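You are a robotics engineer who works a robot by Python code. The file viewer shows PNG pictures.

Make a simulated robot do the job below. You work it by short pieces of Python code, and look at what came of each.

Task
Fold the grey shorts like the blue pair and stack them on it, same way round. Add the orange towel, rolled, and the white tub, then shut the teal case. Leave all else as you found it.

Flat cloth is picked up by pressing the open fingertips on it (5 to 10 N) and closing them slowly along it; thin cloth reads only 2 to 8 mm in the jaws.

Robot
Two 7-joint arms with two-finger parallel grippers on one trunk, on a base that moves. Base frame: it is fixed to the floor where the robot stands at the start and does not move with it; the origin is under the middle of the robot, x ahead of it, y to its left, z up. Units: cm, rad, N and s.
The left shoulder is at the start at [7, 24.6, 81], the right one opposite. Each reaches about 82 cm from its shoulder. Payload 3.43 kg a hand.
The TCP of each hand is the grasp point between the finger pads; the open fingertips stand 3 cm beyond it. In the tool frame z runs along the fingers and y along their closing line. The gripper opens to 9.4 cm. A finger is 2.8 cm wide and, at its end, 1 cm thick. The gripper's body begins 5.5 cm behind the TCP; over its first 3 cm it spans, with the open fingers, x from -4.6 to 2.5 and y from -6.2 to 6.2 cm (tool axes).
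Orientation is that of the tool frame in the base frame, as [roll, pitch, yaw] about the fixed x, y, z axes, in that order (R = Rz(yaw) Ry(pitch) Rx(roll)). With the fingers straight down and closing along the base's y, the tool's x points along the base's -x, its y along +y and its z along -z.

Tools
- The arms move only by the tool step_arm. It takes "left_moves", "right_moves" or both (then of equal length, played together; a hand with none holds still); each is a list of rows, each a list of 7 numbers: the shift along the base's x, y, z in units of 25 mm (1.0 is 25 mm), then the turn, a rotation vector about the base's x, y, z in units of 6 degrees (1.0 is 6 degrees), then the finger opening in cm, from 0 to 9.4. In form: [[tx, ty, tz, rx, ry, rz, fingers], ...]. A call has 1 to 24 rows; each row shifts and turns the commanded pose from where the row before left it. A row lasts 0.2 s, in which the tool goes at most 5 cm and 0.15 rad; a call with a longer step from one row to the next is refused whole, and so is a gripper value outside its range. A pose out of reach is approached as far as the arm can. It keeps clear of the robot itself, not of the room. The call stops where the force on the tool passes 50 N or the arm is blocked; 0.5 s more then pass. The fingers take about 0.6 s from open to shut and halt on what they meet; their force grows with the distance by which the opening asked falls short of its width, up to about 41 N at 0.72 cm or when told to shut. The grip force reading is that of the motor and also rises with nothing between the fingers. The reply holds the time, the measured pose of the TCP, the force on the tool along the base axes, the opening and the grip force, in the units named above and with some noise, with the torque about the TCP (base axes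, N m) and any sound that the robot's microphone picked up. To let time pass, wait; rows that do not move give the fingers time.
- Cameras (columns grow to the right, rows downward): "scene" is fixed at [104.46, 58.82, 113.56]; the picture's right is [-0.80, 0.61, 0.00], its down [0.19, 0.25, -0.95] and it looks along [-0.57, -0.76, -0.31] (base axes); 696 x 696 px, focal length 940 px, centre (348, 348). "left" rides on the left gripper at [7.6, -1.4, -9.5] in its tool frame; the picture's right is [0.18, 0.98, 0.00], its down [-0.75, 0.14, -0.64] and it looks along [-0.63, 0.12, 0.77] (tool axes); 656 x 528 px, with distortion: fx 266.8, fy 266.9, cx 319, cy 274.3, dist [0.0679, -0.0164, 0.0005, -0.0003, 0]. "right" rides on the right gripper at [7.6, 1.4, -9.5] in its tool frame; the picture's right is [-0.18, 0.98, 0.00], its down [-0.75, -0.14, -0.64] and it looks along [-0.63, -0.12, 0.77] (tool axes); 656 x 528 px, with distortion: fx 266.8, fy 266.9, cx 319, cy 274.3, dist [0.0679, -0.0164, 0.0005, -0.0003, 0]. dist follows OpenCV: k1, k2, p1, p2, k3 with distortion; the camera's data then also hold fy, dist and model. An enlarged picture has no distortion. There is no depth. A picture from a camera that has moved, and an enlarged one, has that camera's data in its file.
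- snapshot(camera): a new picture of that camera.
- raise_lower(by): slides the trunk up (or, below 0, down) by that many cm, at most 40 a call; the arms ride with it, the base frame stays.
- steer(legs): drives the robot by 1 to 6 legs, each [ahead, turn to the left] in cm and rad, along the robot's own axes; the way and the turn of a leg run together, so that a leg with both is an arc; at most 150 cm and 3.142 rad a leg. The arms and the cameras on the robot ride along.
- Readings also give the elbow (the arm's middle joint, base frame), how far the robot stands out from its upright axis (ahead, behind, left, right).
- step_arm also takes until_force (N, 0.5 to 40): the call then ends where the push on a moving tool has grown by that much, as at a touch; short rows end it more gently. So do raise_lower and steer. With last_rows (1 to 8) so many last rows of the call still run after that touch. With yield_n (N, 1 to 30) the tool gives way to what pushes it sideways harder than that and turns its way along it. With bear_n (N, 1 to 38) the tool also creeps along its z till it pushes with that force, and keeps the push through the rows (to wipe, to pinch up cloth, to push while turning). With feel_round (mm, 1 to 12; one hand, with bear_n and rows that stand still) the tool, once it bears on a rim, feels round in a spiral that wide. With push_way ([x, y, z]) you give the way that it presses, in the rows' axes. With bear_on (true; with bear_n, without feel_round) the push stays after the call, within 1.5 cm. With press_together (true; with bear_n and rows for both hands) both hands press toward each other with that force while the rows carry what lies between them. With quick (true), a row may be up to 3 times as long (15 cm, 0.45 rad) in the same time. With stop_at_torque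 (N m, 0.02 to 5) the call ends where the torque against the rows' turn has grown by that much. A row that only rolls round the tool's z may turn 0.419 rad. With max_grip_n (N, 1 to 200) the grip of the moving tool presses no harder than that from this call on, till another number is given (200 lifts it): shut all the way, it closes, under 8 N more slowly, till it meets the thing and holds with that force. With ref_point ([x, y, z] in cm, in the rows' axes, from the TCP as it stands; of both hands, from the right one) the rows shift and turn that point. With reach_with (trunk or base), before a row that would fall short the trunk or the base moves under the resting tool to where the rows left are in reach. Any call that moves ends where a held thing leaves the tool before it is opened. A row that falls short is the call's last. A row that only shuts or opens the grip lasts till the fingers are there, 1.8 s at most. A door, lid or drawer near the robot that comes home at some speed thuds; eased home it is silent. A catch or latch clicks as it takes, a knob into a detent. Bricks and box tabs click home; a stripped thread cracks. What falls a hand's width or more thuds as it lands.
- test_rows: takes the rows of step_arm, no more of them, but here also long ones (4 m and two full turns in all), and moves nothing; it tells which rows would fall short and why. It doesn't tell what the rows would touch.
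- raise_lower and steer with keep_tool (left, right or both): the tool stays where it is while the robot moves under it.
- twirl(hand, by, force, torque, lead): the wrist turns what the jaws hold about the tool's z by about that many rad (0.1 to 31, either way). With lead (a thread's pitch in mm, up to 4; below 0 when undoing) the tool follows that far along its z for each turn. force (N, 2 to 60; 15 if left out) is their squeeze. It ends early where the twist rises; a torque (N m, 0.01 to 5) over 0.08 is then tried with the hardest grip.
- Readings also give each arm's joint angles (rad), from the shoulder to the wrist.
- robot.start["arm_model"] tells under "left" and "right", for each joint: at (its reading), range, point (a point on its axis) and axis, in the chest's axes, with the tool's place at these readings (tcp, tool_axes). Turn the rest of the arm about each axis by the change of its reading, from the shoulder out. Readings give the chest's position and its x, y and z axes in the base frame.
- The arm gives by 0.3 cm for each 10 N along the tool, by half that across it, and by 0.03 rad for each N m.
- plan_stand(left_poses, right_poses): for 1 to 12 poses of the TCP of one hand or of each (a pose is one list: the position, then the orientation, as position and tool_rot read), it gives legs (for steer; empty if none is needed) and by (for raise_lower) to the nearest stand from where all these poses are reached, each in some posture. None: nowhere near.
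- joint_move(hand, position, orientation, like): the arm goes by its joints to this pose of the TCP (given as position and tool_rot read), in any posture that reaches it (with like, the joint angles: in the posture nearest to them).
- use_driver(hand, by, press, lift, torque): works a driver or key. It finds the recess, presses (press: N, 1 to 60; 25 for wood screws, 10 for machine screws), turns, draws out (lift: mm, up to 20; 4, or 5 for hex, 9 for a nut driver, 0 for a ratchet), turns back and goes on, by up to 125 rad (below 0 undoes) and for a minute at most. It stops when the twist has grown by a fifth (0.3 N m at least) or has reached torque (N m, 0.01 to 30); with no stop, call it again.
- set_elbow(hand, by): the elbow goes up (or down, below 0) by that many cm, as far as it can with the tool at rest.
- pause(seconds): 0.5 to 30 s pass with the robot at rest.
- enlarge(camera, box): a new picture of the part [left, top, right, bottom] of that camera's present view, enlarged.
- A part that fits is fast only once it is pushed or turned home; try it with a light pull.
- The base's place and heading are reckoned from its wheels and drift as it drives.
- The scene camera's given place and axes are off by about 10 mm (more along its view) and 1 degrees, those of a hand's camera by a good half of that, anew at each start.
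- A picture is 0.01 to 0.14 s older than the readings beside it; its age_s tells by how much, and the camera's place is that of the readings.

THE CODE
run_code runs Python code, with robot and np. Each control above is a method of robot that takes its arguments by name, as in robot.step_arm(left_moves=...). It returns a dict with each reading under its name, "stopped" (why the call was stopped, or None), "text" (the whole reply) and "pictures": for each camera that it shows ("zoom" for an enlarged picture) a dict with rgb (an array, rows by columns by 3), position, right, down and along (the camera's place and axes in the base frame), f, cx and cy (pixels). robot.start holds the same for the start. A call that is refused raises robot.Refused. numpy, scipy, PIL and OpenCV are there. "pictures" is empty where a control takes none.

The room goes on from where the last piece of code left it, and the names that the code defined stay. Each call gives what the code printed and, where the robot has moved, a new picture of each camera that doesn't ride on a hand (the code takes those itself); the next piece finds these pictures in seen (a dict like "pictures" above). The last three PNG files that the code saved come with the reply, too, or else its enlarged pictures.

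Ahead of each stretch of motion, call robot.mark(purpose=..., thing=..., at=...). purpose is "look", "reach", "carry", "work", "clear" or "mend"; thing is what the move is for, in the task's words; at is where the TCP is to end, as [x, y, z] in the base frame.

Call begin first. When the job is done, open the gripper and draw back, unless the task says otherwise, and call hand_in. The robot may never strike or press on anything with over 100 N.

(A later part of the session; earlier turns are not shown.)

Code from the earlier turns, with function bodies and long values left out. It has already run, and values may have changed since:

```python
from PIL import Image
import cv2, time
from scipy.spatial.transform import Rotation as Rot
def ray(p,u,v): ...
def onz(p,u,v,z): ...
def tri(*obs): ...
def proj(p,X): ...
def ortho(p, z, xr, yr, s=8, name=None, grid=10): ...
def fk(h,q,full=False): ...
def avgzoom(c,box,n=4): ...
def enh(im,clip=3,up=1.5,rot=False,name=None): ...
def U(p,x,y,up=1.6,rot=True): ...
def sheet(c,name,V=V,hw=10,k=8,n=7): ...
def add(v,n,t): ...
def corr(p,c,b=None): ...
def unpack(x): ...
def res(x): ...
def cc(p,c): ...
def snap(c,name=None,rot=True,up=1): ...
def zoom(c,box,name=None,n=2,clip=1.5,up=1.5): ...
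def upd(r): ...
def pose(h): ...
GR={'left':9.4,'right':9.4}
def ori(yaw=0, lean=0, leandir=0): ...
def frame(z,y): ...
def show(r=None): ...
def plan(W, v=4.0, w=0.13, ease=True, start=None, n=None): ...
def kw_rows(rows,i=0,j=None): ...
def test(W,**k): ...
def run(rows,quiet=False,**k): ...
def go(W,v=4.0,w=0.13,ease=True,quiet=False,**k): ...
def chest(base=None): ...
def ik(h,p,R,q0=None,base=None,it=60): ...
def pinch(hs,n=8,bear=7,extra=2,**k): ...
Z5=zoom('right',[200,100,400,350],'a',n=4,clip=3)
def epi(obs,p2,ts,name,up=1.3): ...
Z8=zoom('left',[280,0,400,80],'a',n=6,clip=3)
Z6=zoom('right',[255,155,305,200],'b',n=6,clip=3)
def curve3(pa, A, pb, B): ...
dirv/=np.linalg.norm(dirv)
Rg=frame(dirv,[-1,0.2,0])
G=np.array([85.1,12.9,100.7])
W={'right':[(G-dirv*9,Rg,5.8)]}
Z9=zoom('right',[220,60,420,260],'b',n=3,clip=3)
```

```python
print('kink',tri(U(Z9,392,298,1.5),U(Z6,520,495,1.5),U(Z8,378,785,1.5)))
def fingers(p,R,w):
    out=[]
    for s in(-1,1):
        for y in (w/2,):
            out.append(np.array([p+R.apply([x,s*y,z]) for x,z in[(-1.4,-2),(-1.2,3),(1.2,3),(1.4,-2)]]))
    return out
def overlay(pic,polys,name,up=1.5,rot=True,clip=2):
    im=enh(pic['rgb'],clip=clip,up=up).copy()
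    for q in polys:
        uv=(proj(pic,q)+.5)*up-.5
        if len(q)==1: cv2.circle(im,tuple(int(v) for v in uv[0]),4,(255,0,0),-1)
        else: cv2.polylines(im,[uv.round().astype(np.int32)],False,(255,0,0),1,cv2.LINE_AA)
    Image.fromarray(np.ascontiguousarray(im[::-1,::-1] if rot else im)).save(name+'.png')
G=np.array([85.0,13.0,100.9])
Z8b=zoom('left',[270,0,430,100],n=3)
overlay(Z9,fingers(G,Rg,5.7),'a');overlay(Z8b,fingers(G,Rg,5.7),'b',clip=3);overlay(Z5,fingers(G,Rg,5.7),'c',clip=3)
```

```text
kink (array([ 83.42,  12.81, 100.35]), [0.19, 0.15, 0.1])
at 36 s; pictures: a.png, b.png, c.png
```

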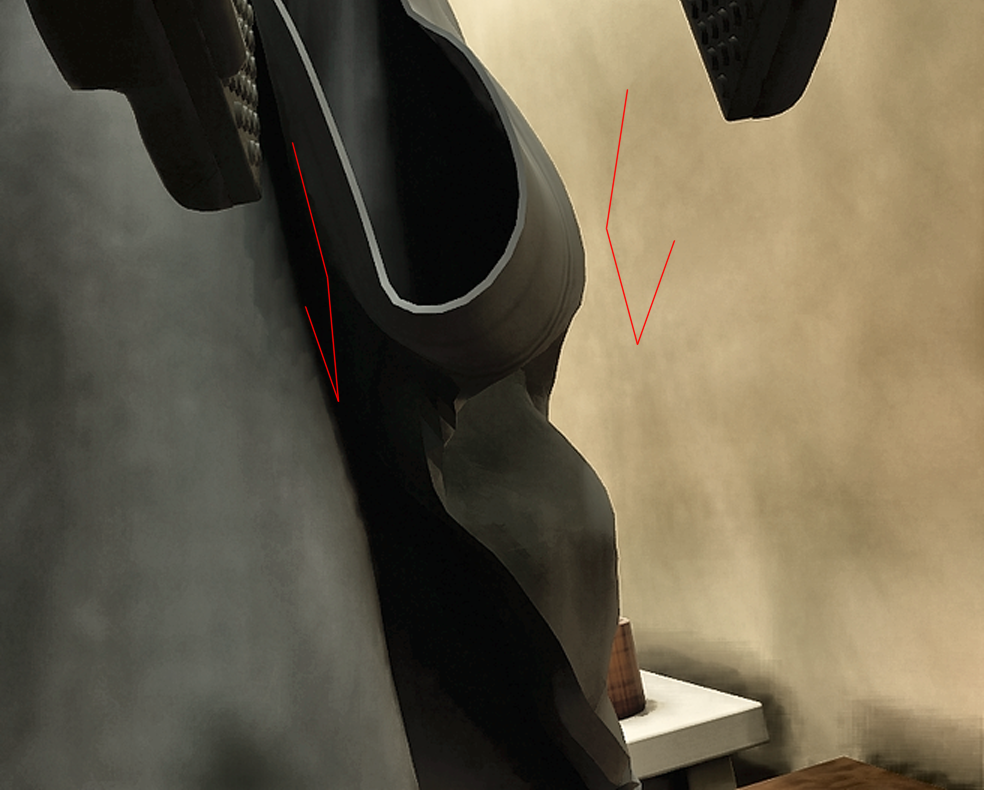

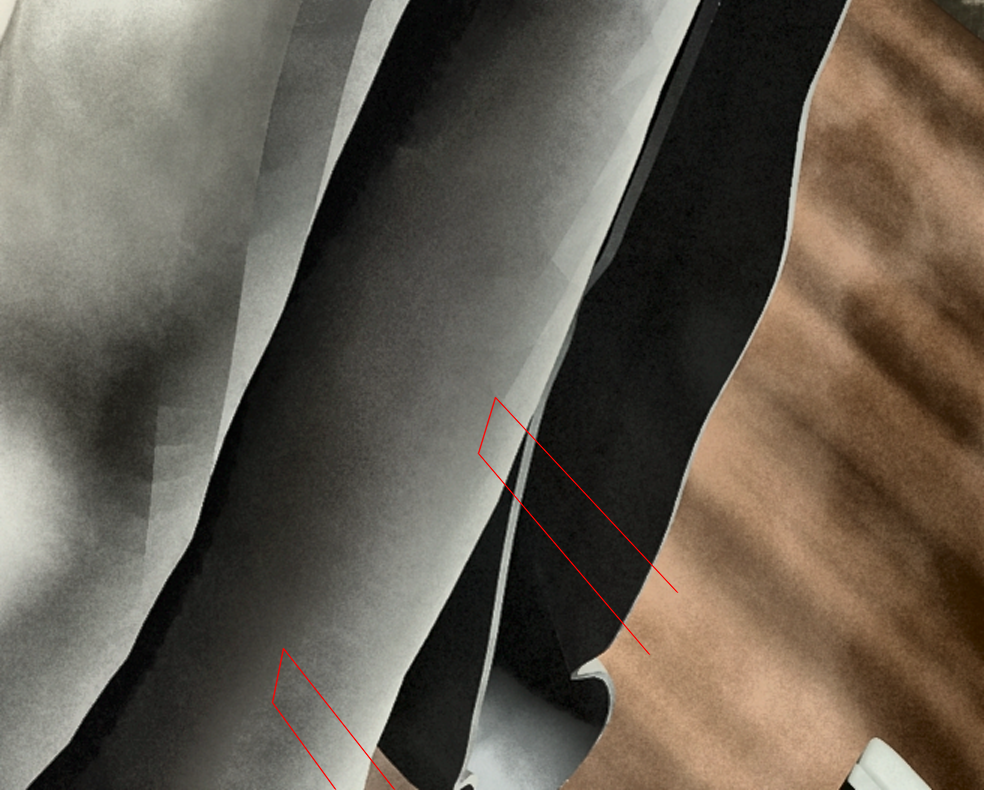

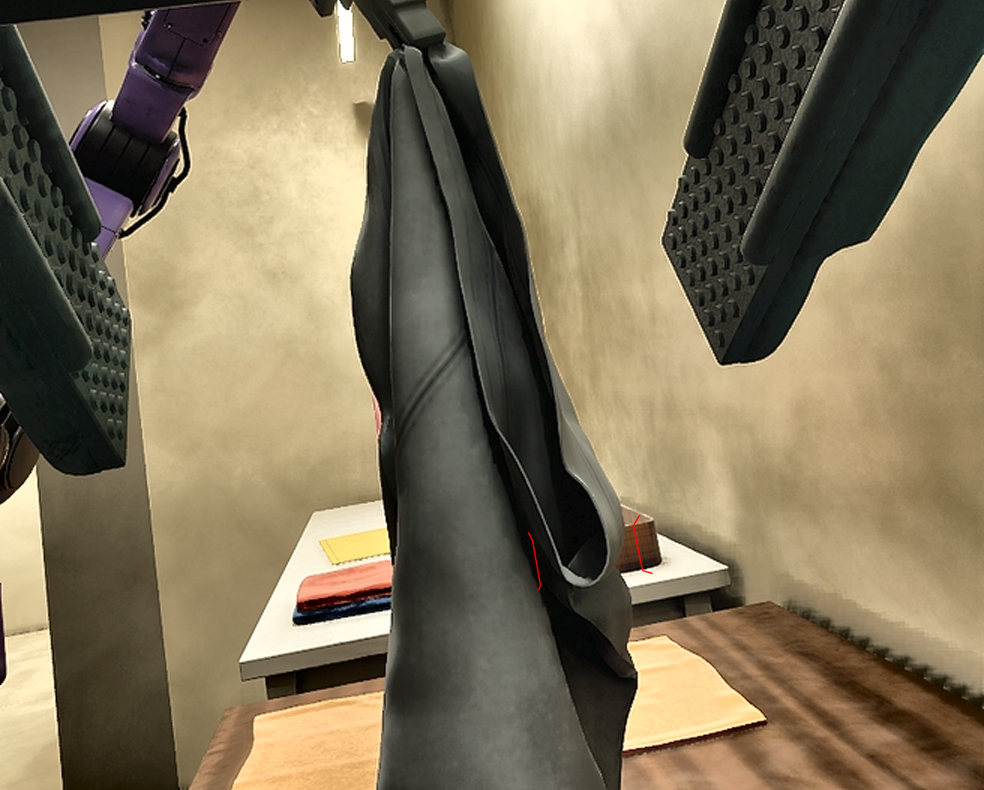

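```python
G=np.array([84.8,13.1,101.1])
r=go({'right':[(G,Rg,5.7)]},v=2.5,quiet=True)
zoom('right',[200,90,440,290],'a',n=2,clip=3)
def grip(d,n=4,quiet=False,**k):
    rows={h:np.array([[0,0,0,0,0,0,g] for g in np.linspace(GR[h],g1,n+1)[1:]]) for h,g1 in d.items()}
    return run(rows,quiet,**k)
r=grip({'right':0},n=4)
zoom('right',[200,90,440,290],'b',n=2,clip=3)
```

```text
t=44.5 stop=None base=[36.3, 12.37, -0.03] chest z=112.97
 left: p=[81.02, 22.01, 136.02] rot=[-2.793, 0.272, -2.737] F=[-1.7, -1.1, -1.5] w=0.4 gf=41.2 q=[2.742, 0.527, 1.211, 1.407, -0.155, -1.953, 1.894] el=[55.3, 48.7, 136.9]
 right: p=[84.81, 13.05, 101.13] rot=[-3.135, 1.346, -1.77] F=[-0.1, 0.8, 1.8] w=0.73 gf=40.8 q=[1.574, 0.843, 1.349, 1.95, -0.106, -0.316, -1.447] el=[63.1, -32.6, 112.4]
 >> right joints allow a turn about the tool's z of: [5.411, -2.618]
at 45 s; pictures: scene, a.png, b.png
```

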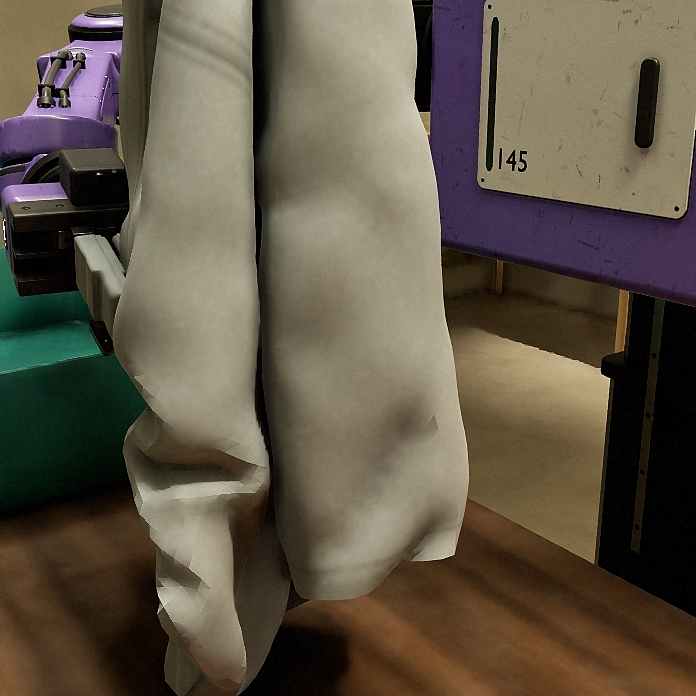

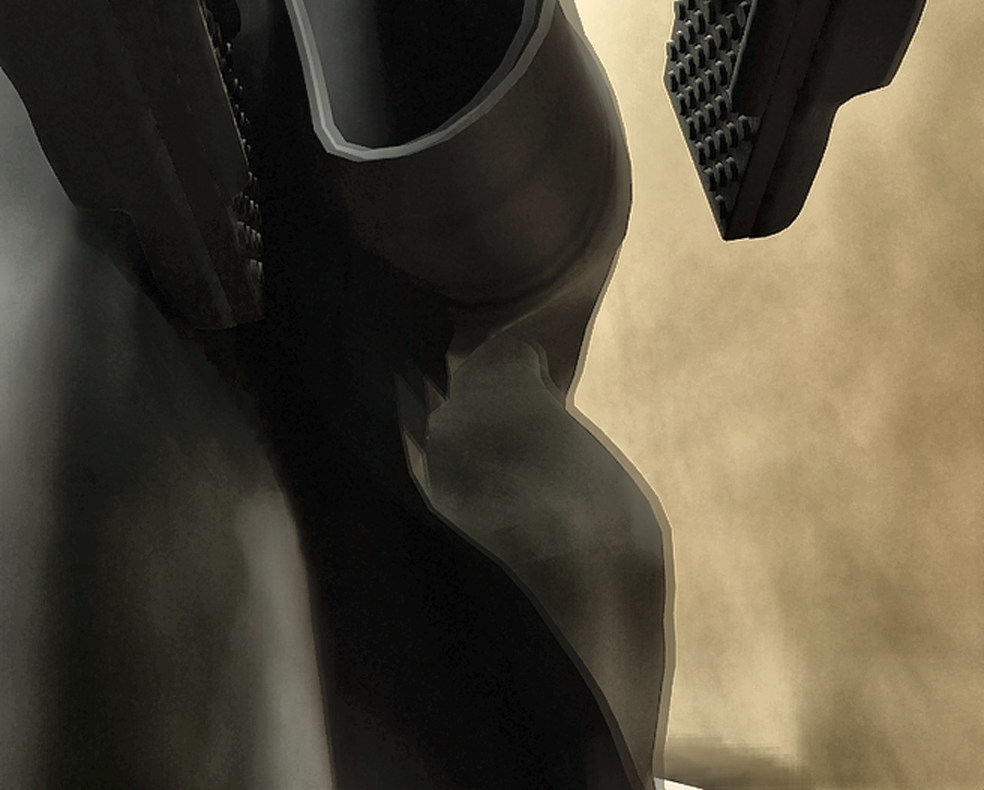

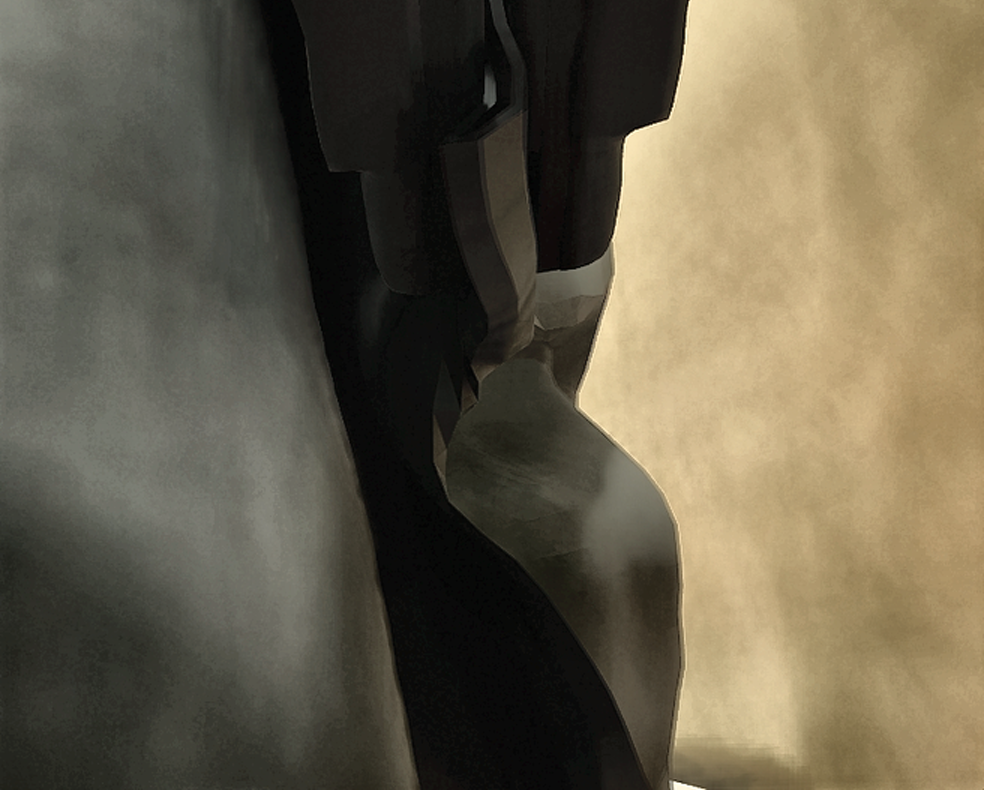

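```python
def tip(h,k=3): 
    p,R=pose(h);return p+R.apply([0,0,k])
print(np.linalg.norm(tip('left')-tip('right',1)))
Rr1=ori(88,48,85);Rr2=ori(90,15,80)
Rl1=ori(5,25,-50);Rl2=ori(-10,25,-70)
W={'left':[([80,35,134],Rl1,0),([78,42,127],Rl2,0)],'right':[([81.5,9,113],Rr1,0),([77,8,128],Rr2,0)]}
def chk(W,kl=3,kr=1,**k):
    rows=plan(W,**k);P_={h:pose(h) for h in rows};ds=[]
    for i in range(len(rows['left'])):
        for h in rows:
            p,R=P_[h];x=rows[h][i];P_[h]=(p+x[:3]*2.5,Rot.from_rotvec(x[3:6]*np.radians(6))*R)
        ds.append(np.linalg.norm(P_['left'][0]+P_['left'][1].apply([0,0,kl])-P_['right'][0]-P_['right'][1].apply([0,0,kr])))
    print(np.round(ds,1))
chk(W);test(W)
```

```text
33.3483742202039
[32.7 31.8 31.3 31.  30.7 30.6 30.7 31.3 32.2 32.7]
test 10 rows: every row is in reach
at 47 s; pictures: scene
```

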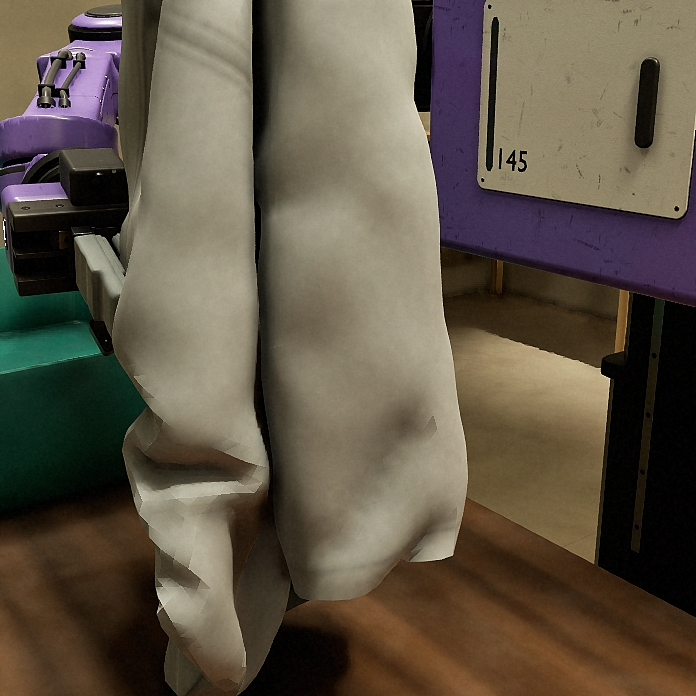

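```python
robot.mark(purpose='work',thing='grey shorts (spread by the waistband)',at=[77,8,128])
r=go(W,v=3.0)
L7=snap('left','a',up=1.5);R7=snap('right','b',up=1.5)
```

```text
t=49.9 stop=None base=[36.3, 12.37, -0.03] chest z=112.96
 left: p=[78.0, 41.98, 127.03] rot=[-2.763, 0.209, 3.004] F=[-1.4, 0.0, -0.1] w=0.36 gf=41.5 q=[2.649, 1.189, 1.216, 1.677, 0.0, -2.271, 1.351] el=[51.7, 62.5, 124.3]
 right: p=[76.99, 8.02, 128.0] rot=[-3.096, 0.258, -1.567] F=[-0.3, 0.2, -1.5] w=0.73 gf=40.4 q=[2.745, 0.374, 1.051, 1.489, 0.171, -1.831, -0.106] el=[54.2, -20.9, 138.1]
 >> left joints allow a turn about the tool's z of: [4.887, -1.745]
 >> right joints allow a turn about the tool's z of: [3.316, -4.014]
at 51 s; pictures: scene, a.png, b.png
```

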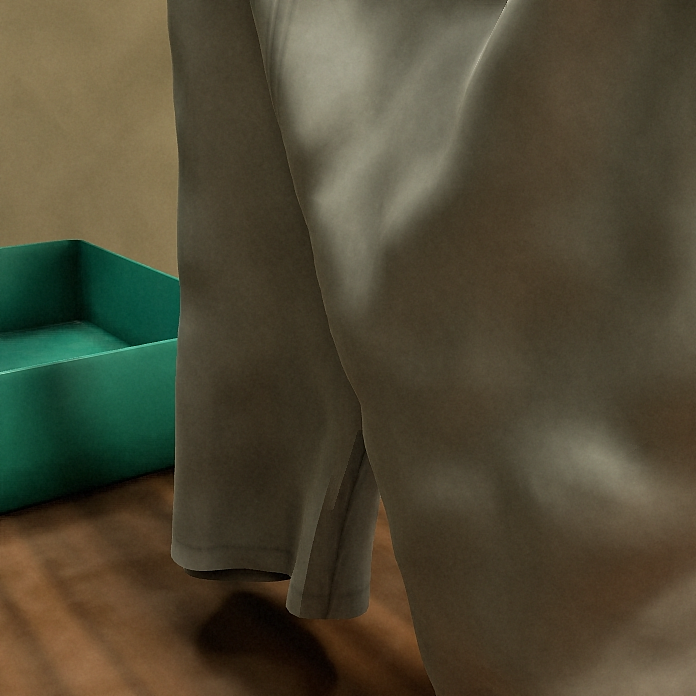

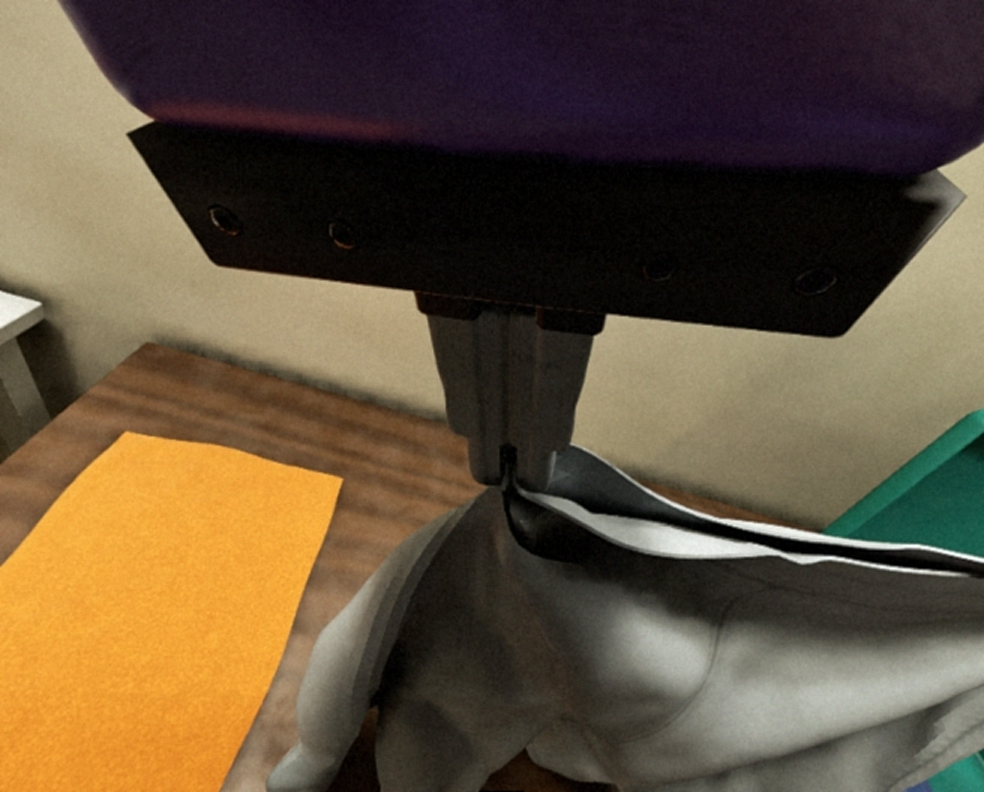

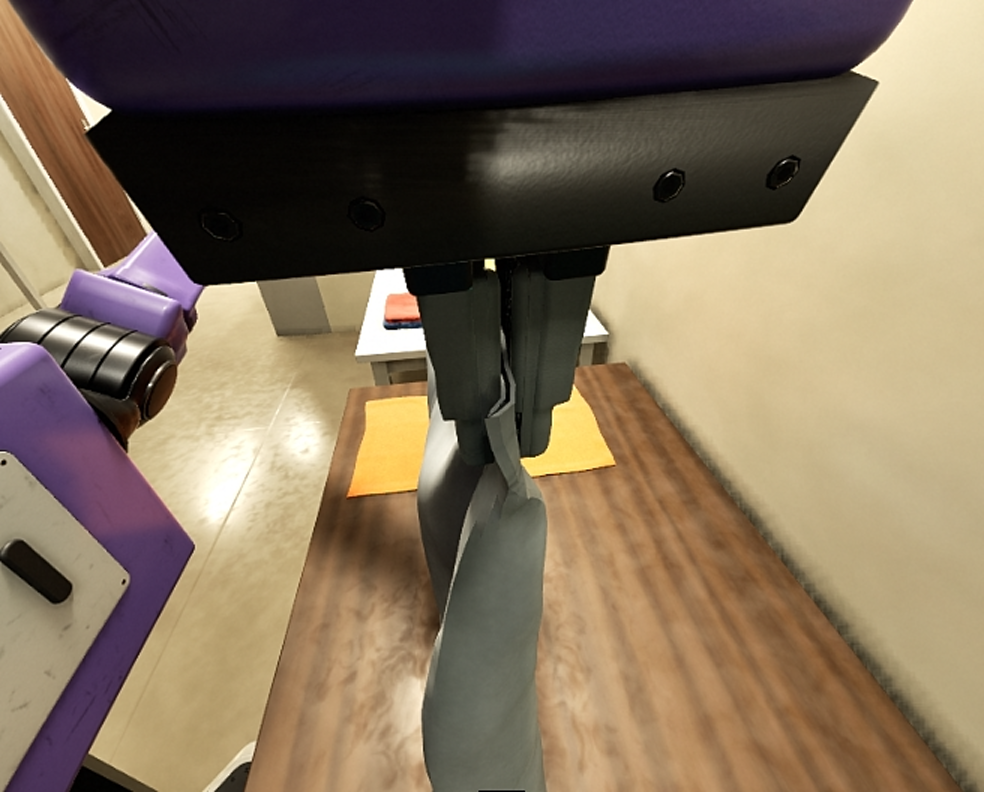

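```python
Za=zoom('left',[0,0,500,260],'a',n=4,clip=3)
Zb=zoom('left',[230,120,400,250],'b',n=4,clip=4)
Zc=zoom('scene',[0,0,696,696],'c',n=2,clip=3,up=1.3)
S7=snap('scene')
```

```text
at 55 s; pictures: a.png, b.png, c.png
```

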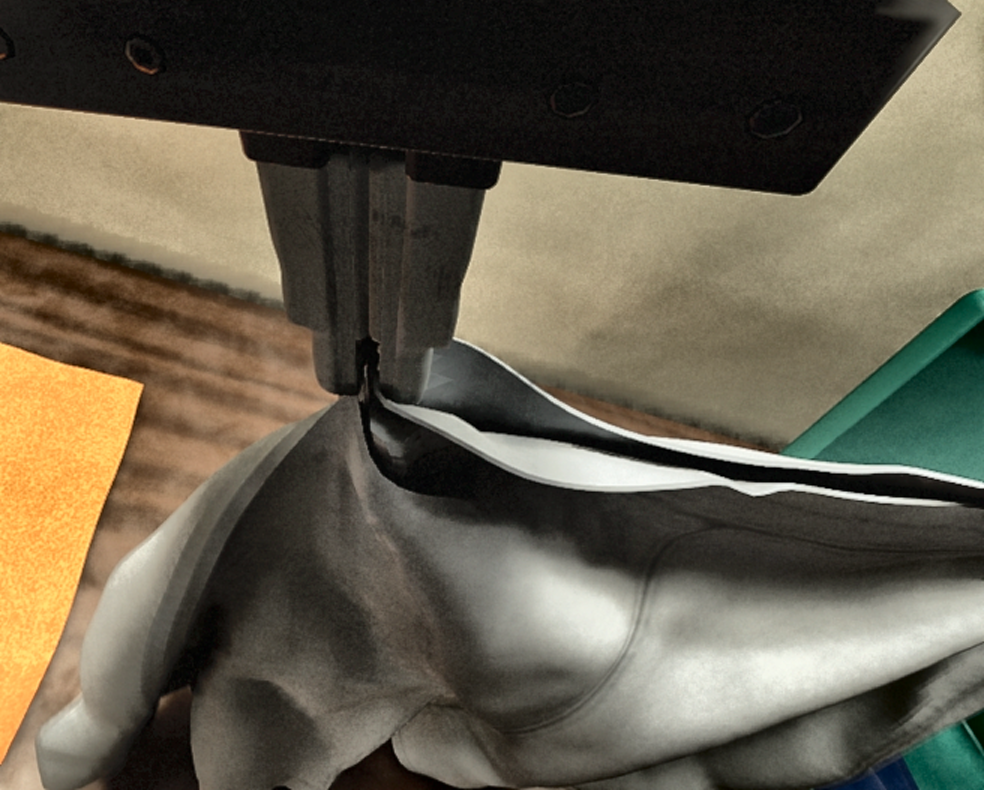

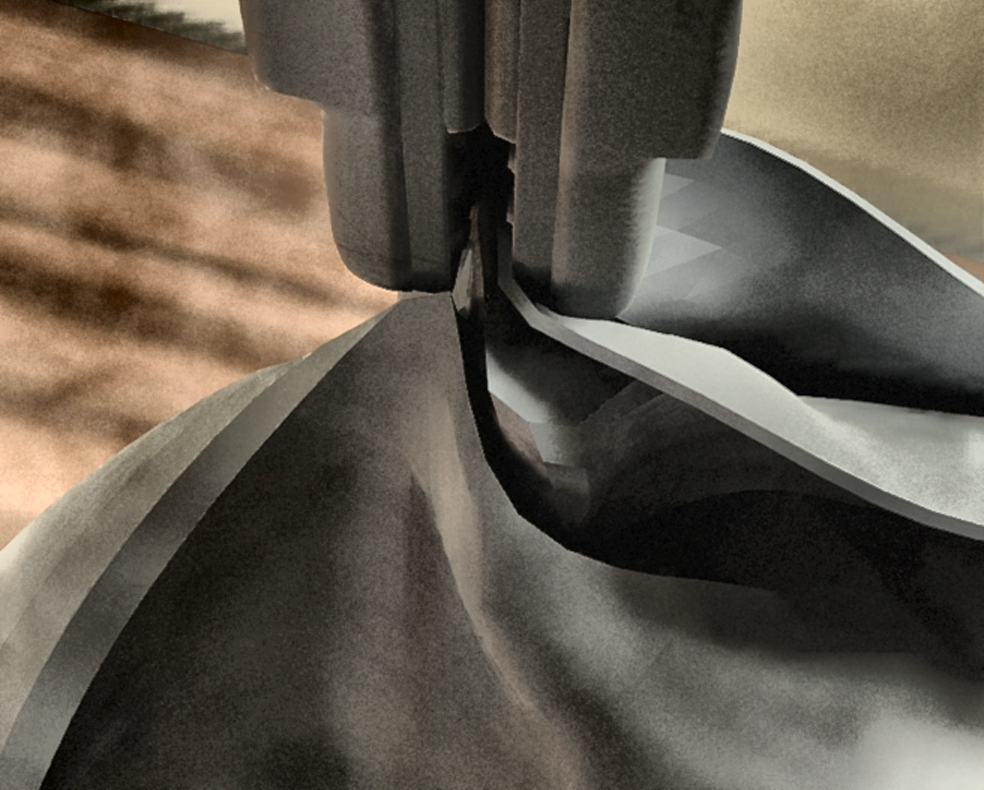

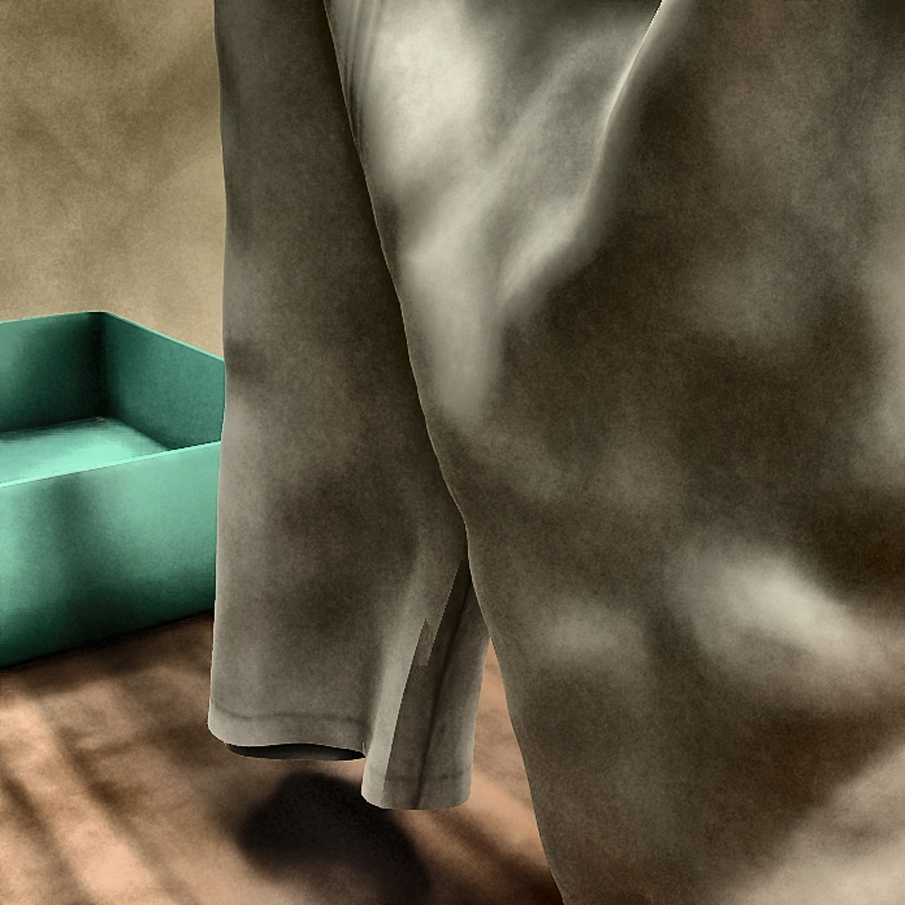

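```python
W={'left':[([78,40,118],ori(-25,38,-80),0),([78,32,109],ori(-40,50,-85),0)],'right':[([77.5,10,131],ori(90,15,80),0),([78,11,133],ori(90,15,80),0)]}
chk(W)
W2={'left':[([78,32,109],ori(-40,50,-85),3.5),([77,37,109],ori(-60,60,-88),5),([76,41,103],ori(-90,75,-90),6.5)]}
test({'left':W['left']+W2['left'][1:],'right':W['right']+[(None,),(None,)]})
```

```text
[32.3 31.7 31.4 31.4 31.2 31.  31. ]
test 15 rows: every row is in reach
at 55 s; pictures: scene
```

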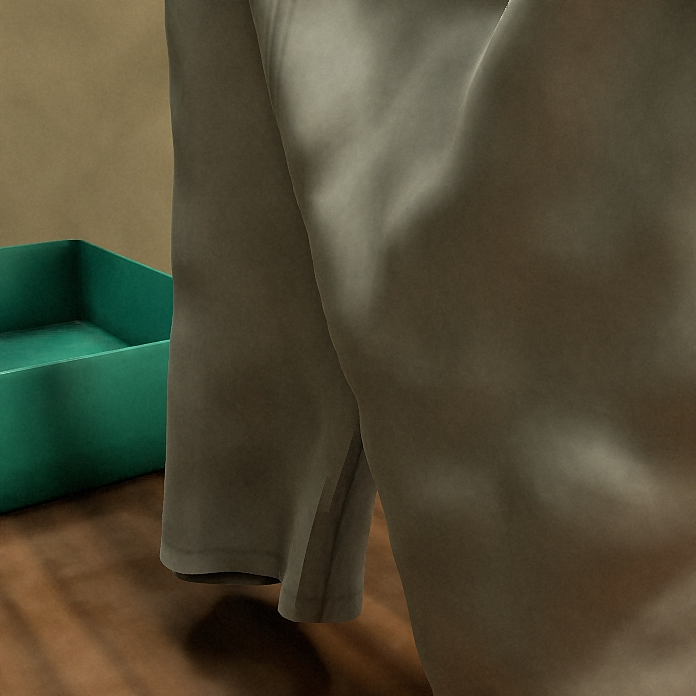

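```python
robot.mark(purpose='mend',thing='grey shorts (free the caught fold, take the corner at its seam)',at=[76,41,103])
r=go(W,v=3.5,quiet=True)
r=grip({'left':3.5},n=2,quiet=True)
r=go({'left':W2['left'][1:]},v=3.5)
L8=snap('left','a',up=1.5);R8=snap('right','b',up=1.5)
```

```text
t=61.5 stop=None base=[36.3, 12.37, -0.03] chest z=112.96
 left: p=[75.93, 40.94, 102.92] rot=[3.126, 1.311, 1.56] F=[-0.4, 0.7, 1.6] w=6.34 gf=0.1 q=[2.238, 1.775, 0.833, 1.977, 0.037, -1.531, -1.077] el=[42.8, 65.7, 109.1]
 right: p=[78.07, 11.02, 132.94] rot=[-3.091, 0.26, -1.565] F=[-1.2, -0.4, -2.5] w=0.73 gf=40.9 q=[2.724, 0.204, 1.072, 1.196, 0.325, -2.019, -0.037] el=[55.2, -16.0, 138.79]
 >> left joints allow a turn about the tool's z of: [2.443, -4.189]
at 63 s; pictures: scene, a.png, b.png
```

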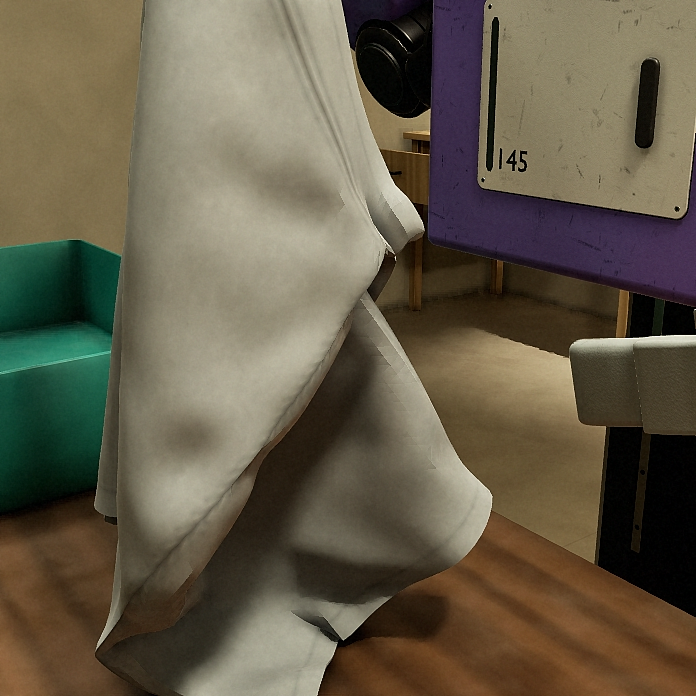

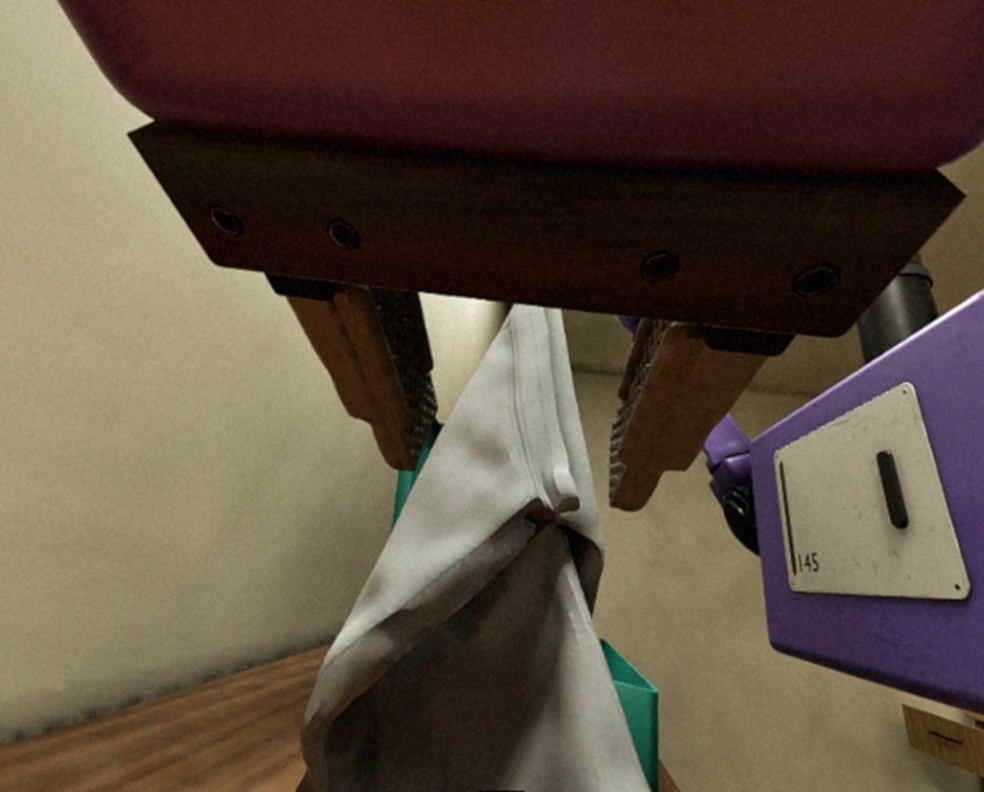

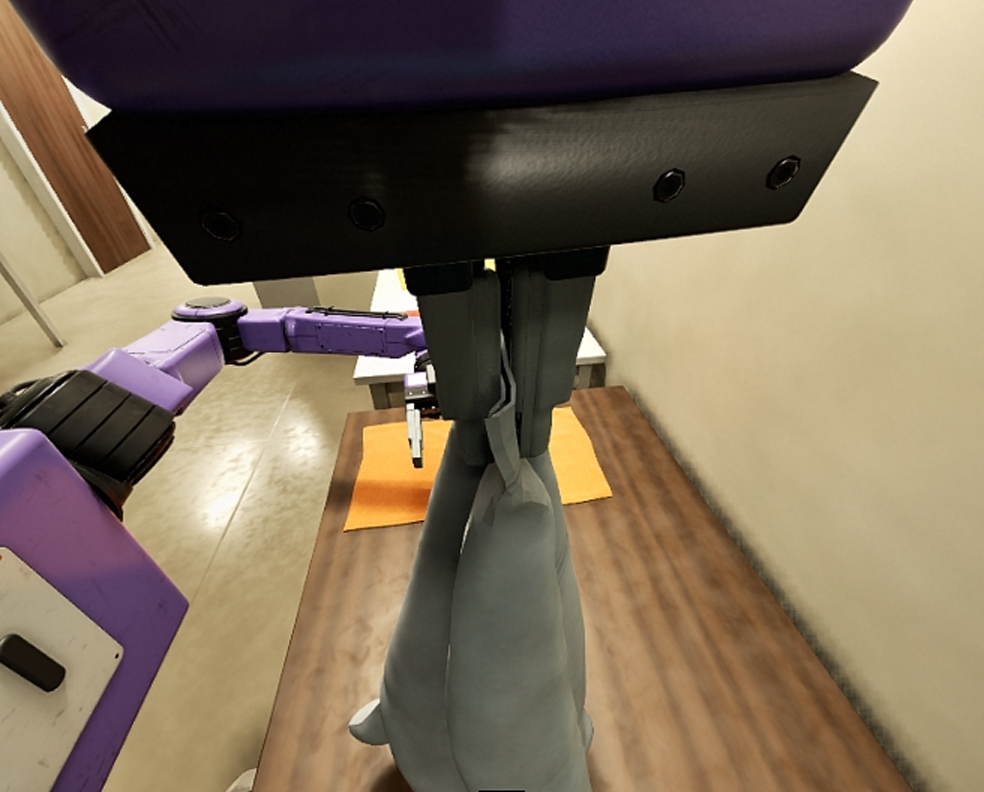

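```python
time.sleep(2)
Za=zoom('left',[230,130,360,270],'a',n=4,clip=3)
Zb=zoom('scene',[270,100,490,340],'b',n=2,clip=3,up=1.3)
Zc=zoom('left',[255,170,315,230],'c',n=6,clip=3)
```

```text
at 64 s; pictures: a.png, b.png, c.png
```

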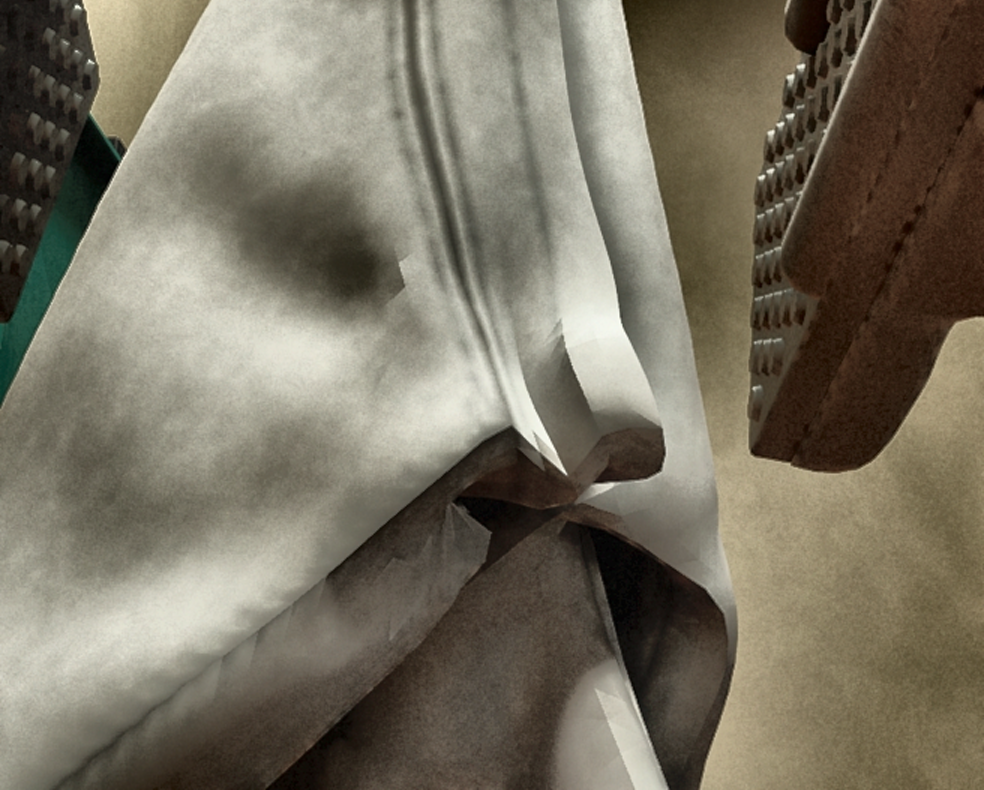

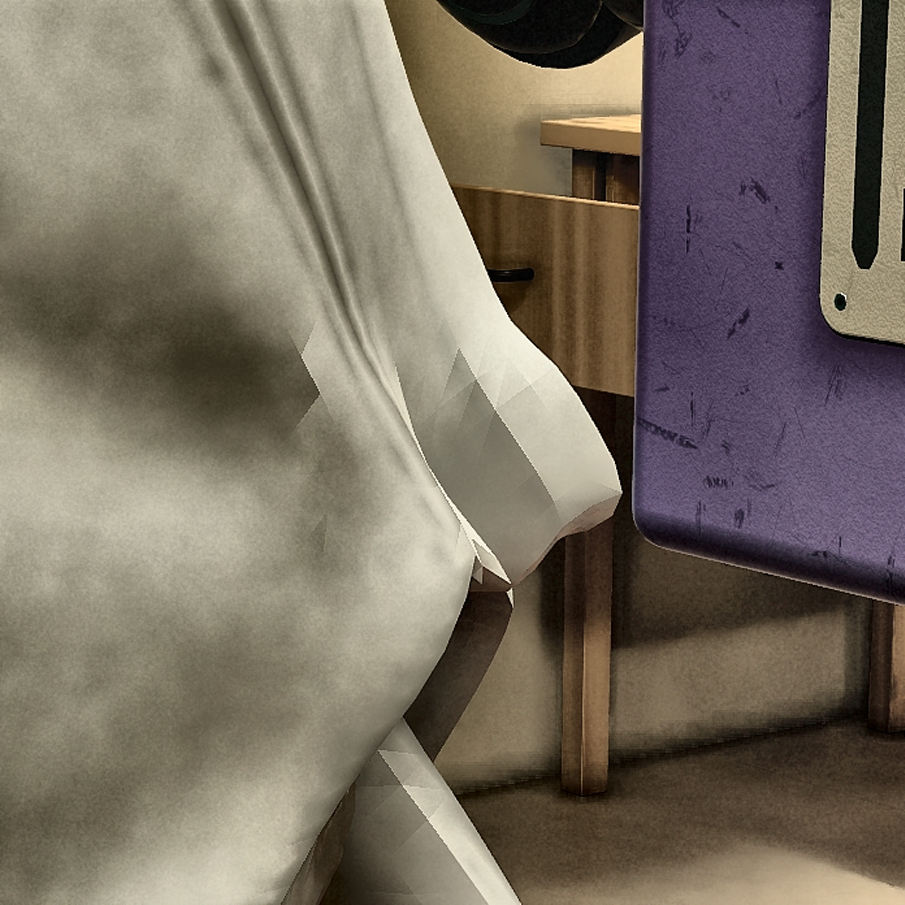

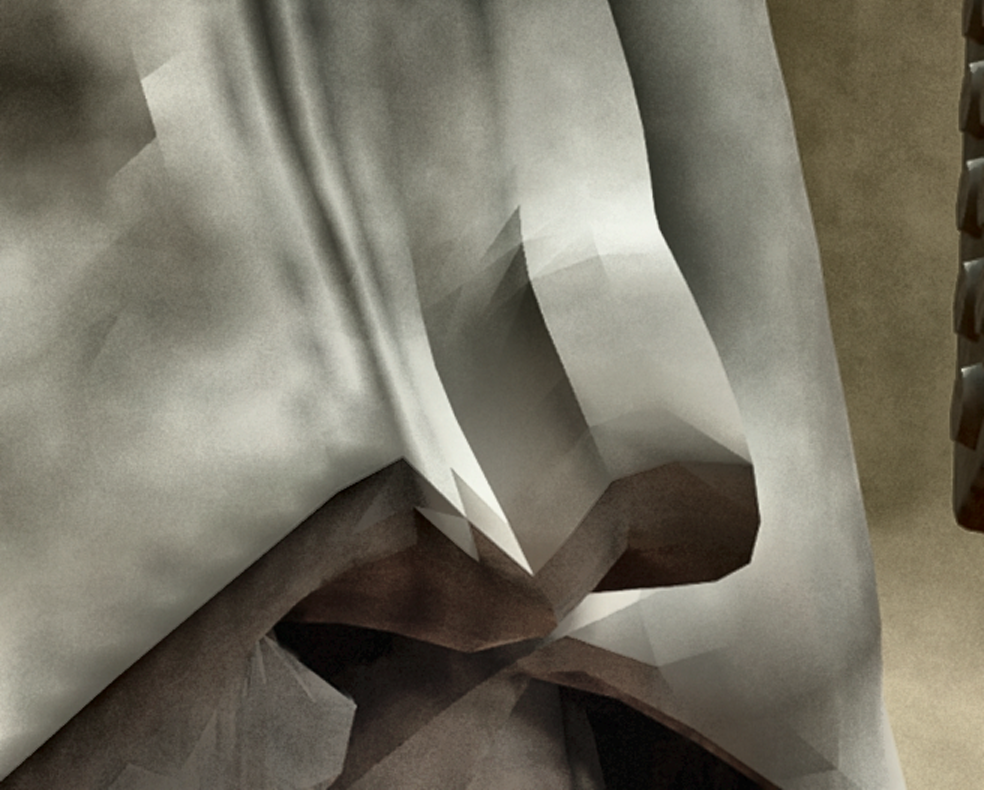

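```python
pts={}
for n_,a,b_ in [('tip',(752,465),(621,491)),('crease top',(520,207),(460,348)),('crease low',(533,575),(511,585)),('edge kink',(657,222),(511,320)),('f1',(143,80),(302,356)),('f2',(156,135),(320,393)),('ridge low',(592,428),(555,503)),('side',(402,458),(472,560))]:
    pts[n_]=tri(U(Zc,*a,1.5),U(Zb,*b_,1.3,False));print(n_,pts[n_])
print(Za['position'],Zb['position'])
```

```text
tip (array([ 71.52,  20.82, 104.04]), [0.05, 0.05])
crease top (array([ 73.64,  19.8 , 106.11]), [0.05, 0.05])
crease low (array([ 73.19,  20.45, 102.88]), [0.02, 0.02])
edge kink (array([ 72.39,  19.38, 106.31]), [0.09, 0.09])
f1 (array([ 77.07,  20.75, 106.42]), [0.04, 0.04])
f2 (array([ 76.87,  20.86, 105.94]), [0.04, 0.04])
ridge low (array([ 72.87,  20.98, 104.07]), [0.03, 0.03])
side (array([ 74.41,  21.07, 103.51]), [0.01, 0.01])
[74.6712463  51.58357963 98.37093289] [104.84273089  57.26255977 113.17092574]
at 64 s; pictures: none, as the robot has not moved
```

```python
d2=np.array([0.5,-0.83,-0.22]);Rl=frame(d2,[0.83,0.5,0]);print(Rl.as_matrix().round(2))
W={'right':[([80,13,137],ori(35,27,35),0)],'left':[([70.5,36,110],Rl,6.5)]}
test(W)
r=go(W,v=2.0,w=.09)
time.sleep(3)
L9=snap('left','a',up=1.5)
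```

```text
[[-0.11  0.86  0.5 ]
 [ 0.19  0.52 -0.84]
 [-0.98  0.   -0.22]]
test 9 rows: left hand would fall short: row 8, 9 (row 8: joint 4 at its end (1 is at the shoulder); short by 1.0 cm and 0.052 rad; the last pose is in reach with the trunk moved by -10.0 cm; with reach_with the robot looks for a place from which the rows are in reach)
t=66.8 stop=None base=[36.3, 12.37, -0.03] chest z=112.92
 left: p=[71.38, 36.83, 109.08] rot=[3.14, 1.346, 2.033] F=[-1.6, 0.6, 1.8] w=6.34 gf=0.2 q=[2.135, 2.222, 1.175, 2.51, -0.435, -1.061, -0.681] el=[32.0, 61.9, 103.8]
 right: p=[79.98, 12.9, 136.9] rot=[-3.138, 0.463, -2.492] F=[-1.1, 0.3, -2.8] w=0.73 gf=41.4 q=[2.773, 0.19, 1.148, 1.185, -0.005, -1.798, 0.815] el=[53.8, -15.5, 139.5]
 >> left hand out of reach, approached as far as the arm can: row 11 (row 11: joint 4 at its end (1 is at the shoulder); short by 1.1 cm and 0.052 rad)
 >> left joints allow a turn about the tool's z of: [2.793, -4.887]
 >> right joints allow a turn about the tool's z of: [2.269, -4.712]
at 69 s; pictures: scene, a.png
```

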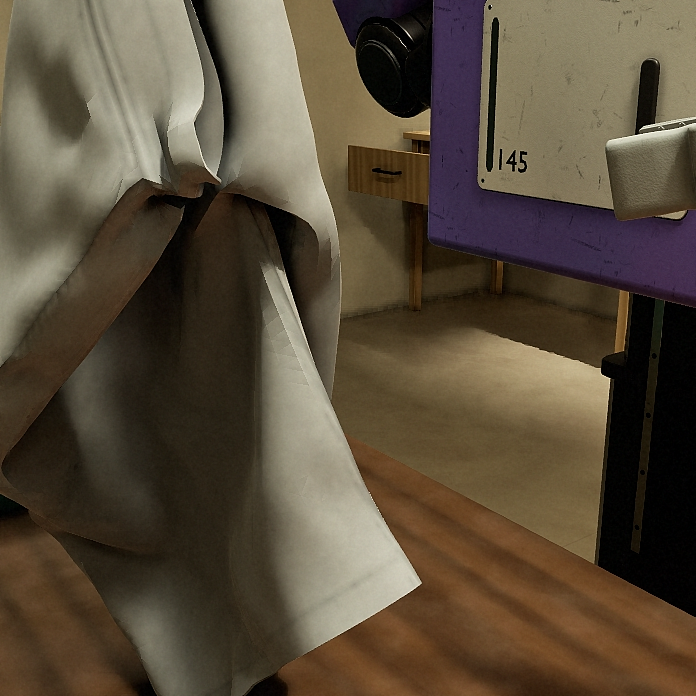

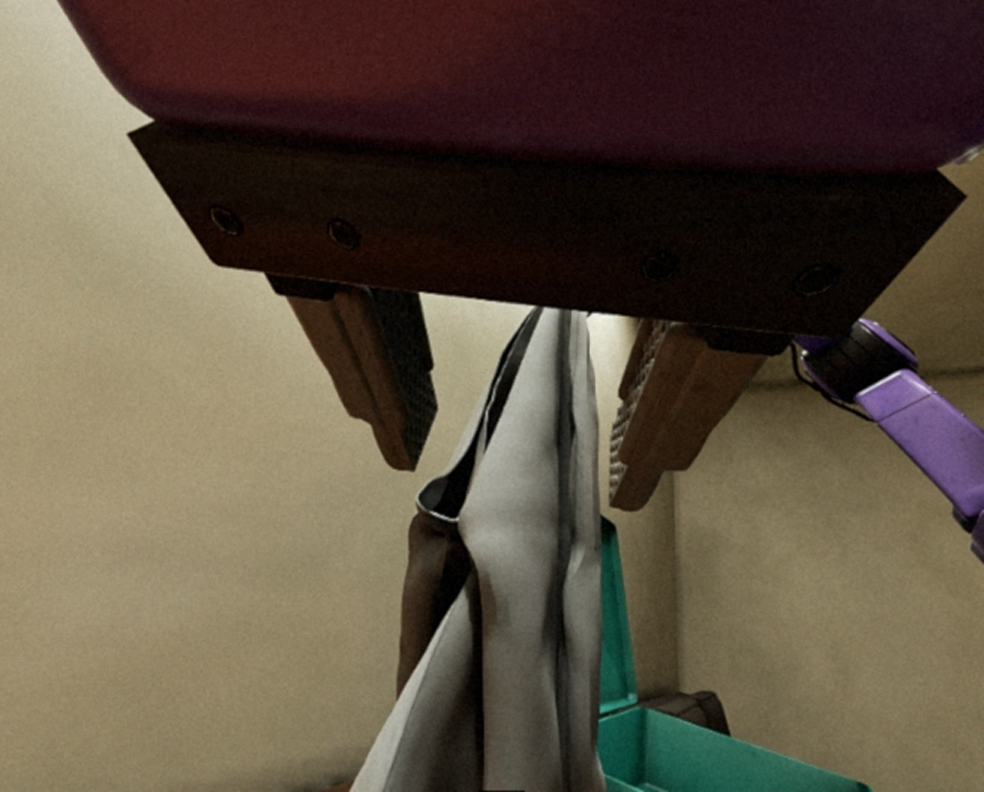

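```python
time.sleep(3)
Za=zoom('left',[310,130,410,240],'a',n=4,clip=3)
Zb=zoom('scene',[80,20,320,260],'b',n=2,clip=3,up=1.3)
```

```text
at 69 s; pictures: a.png, b.png
```

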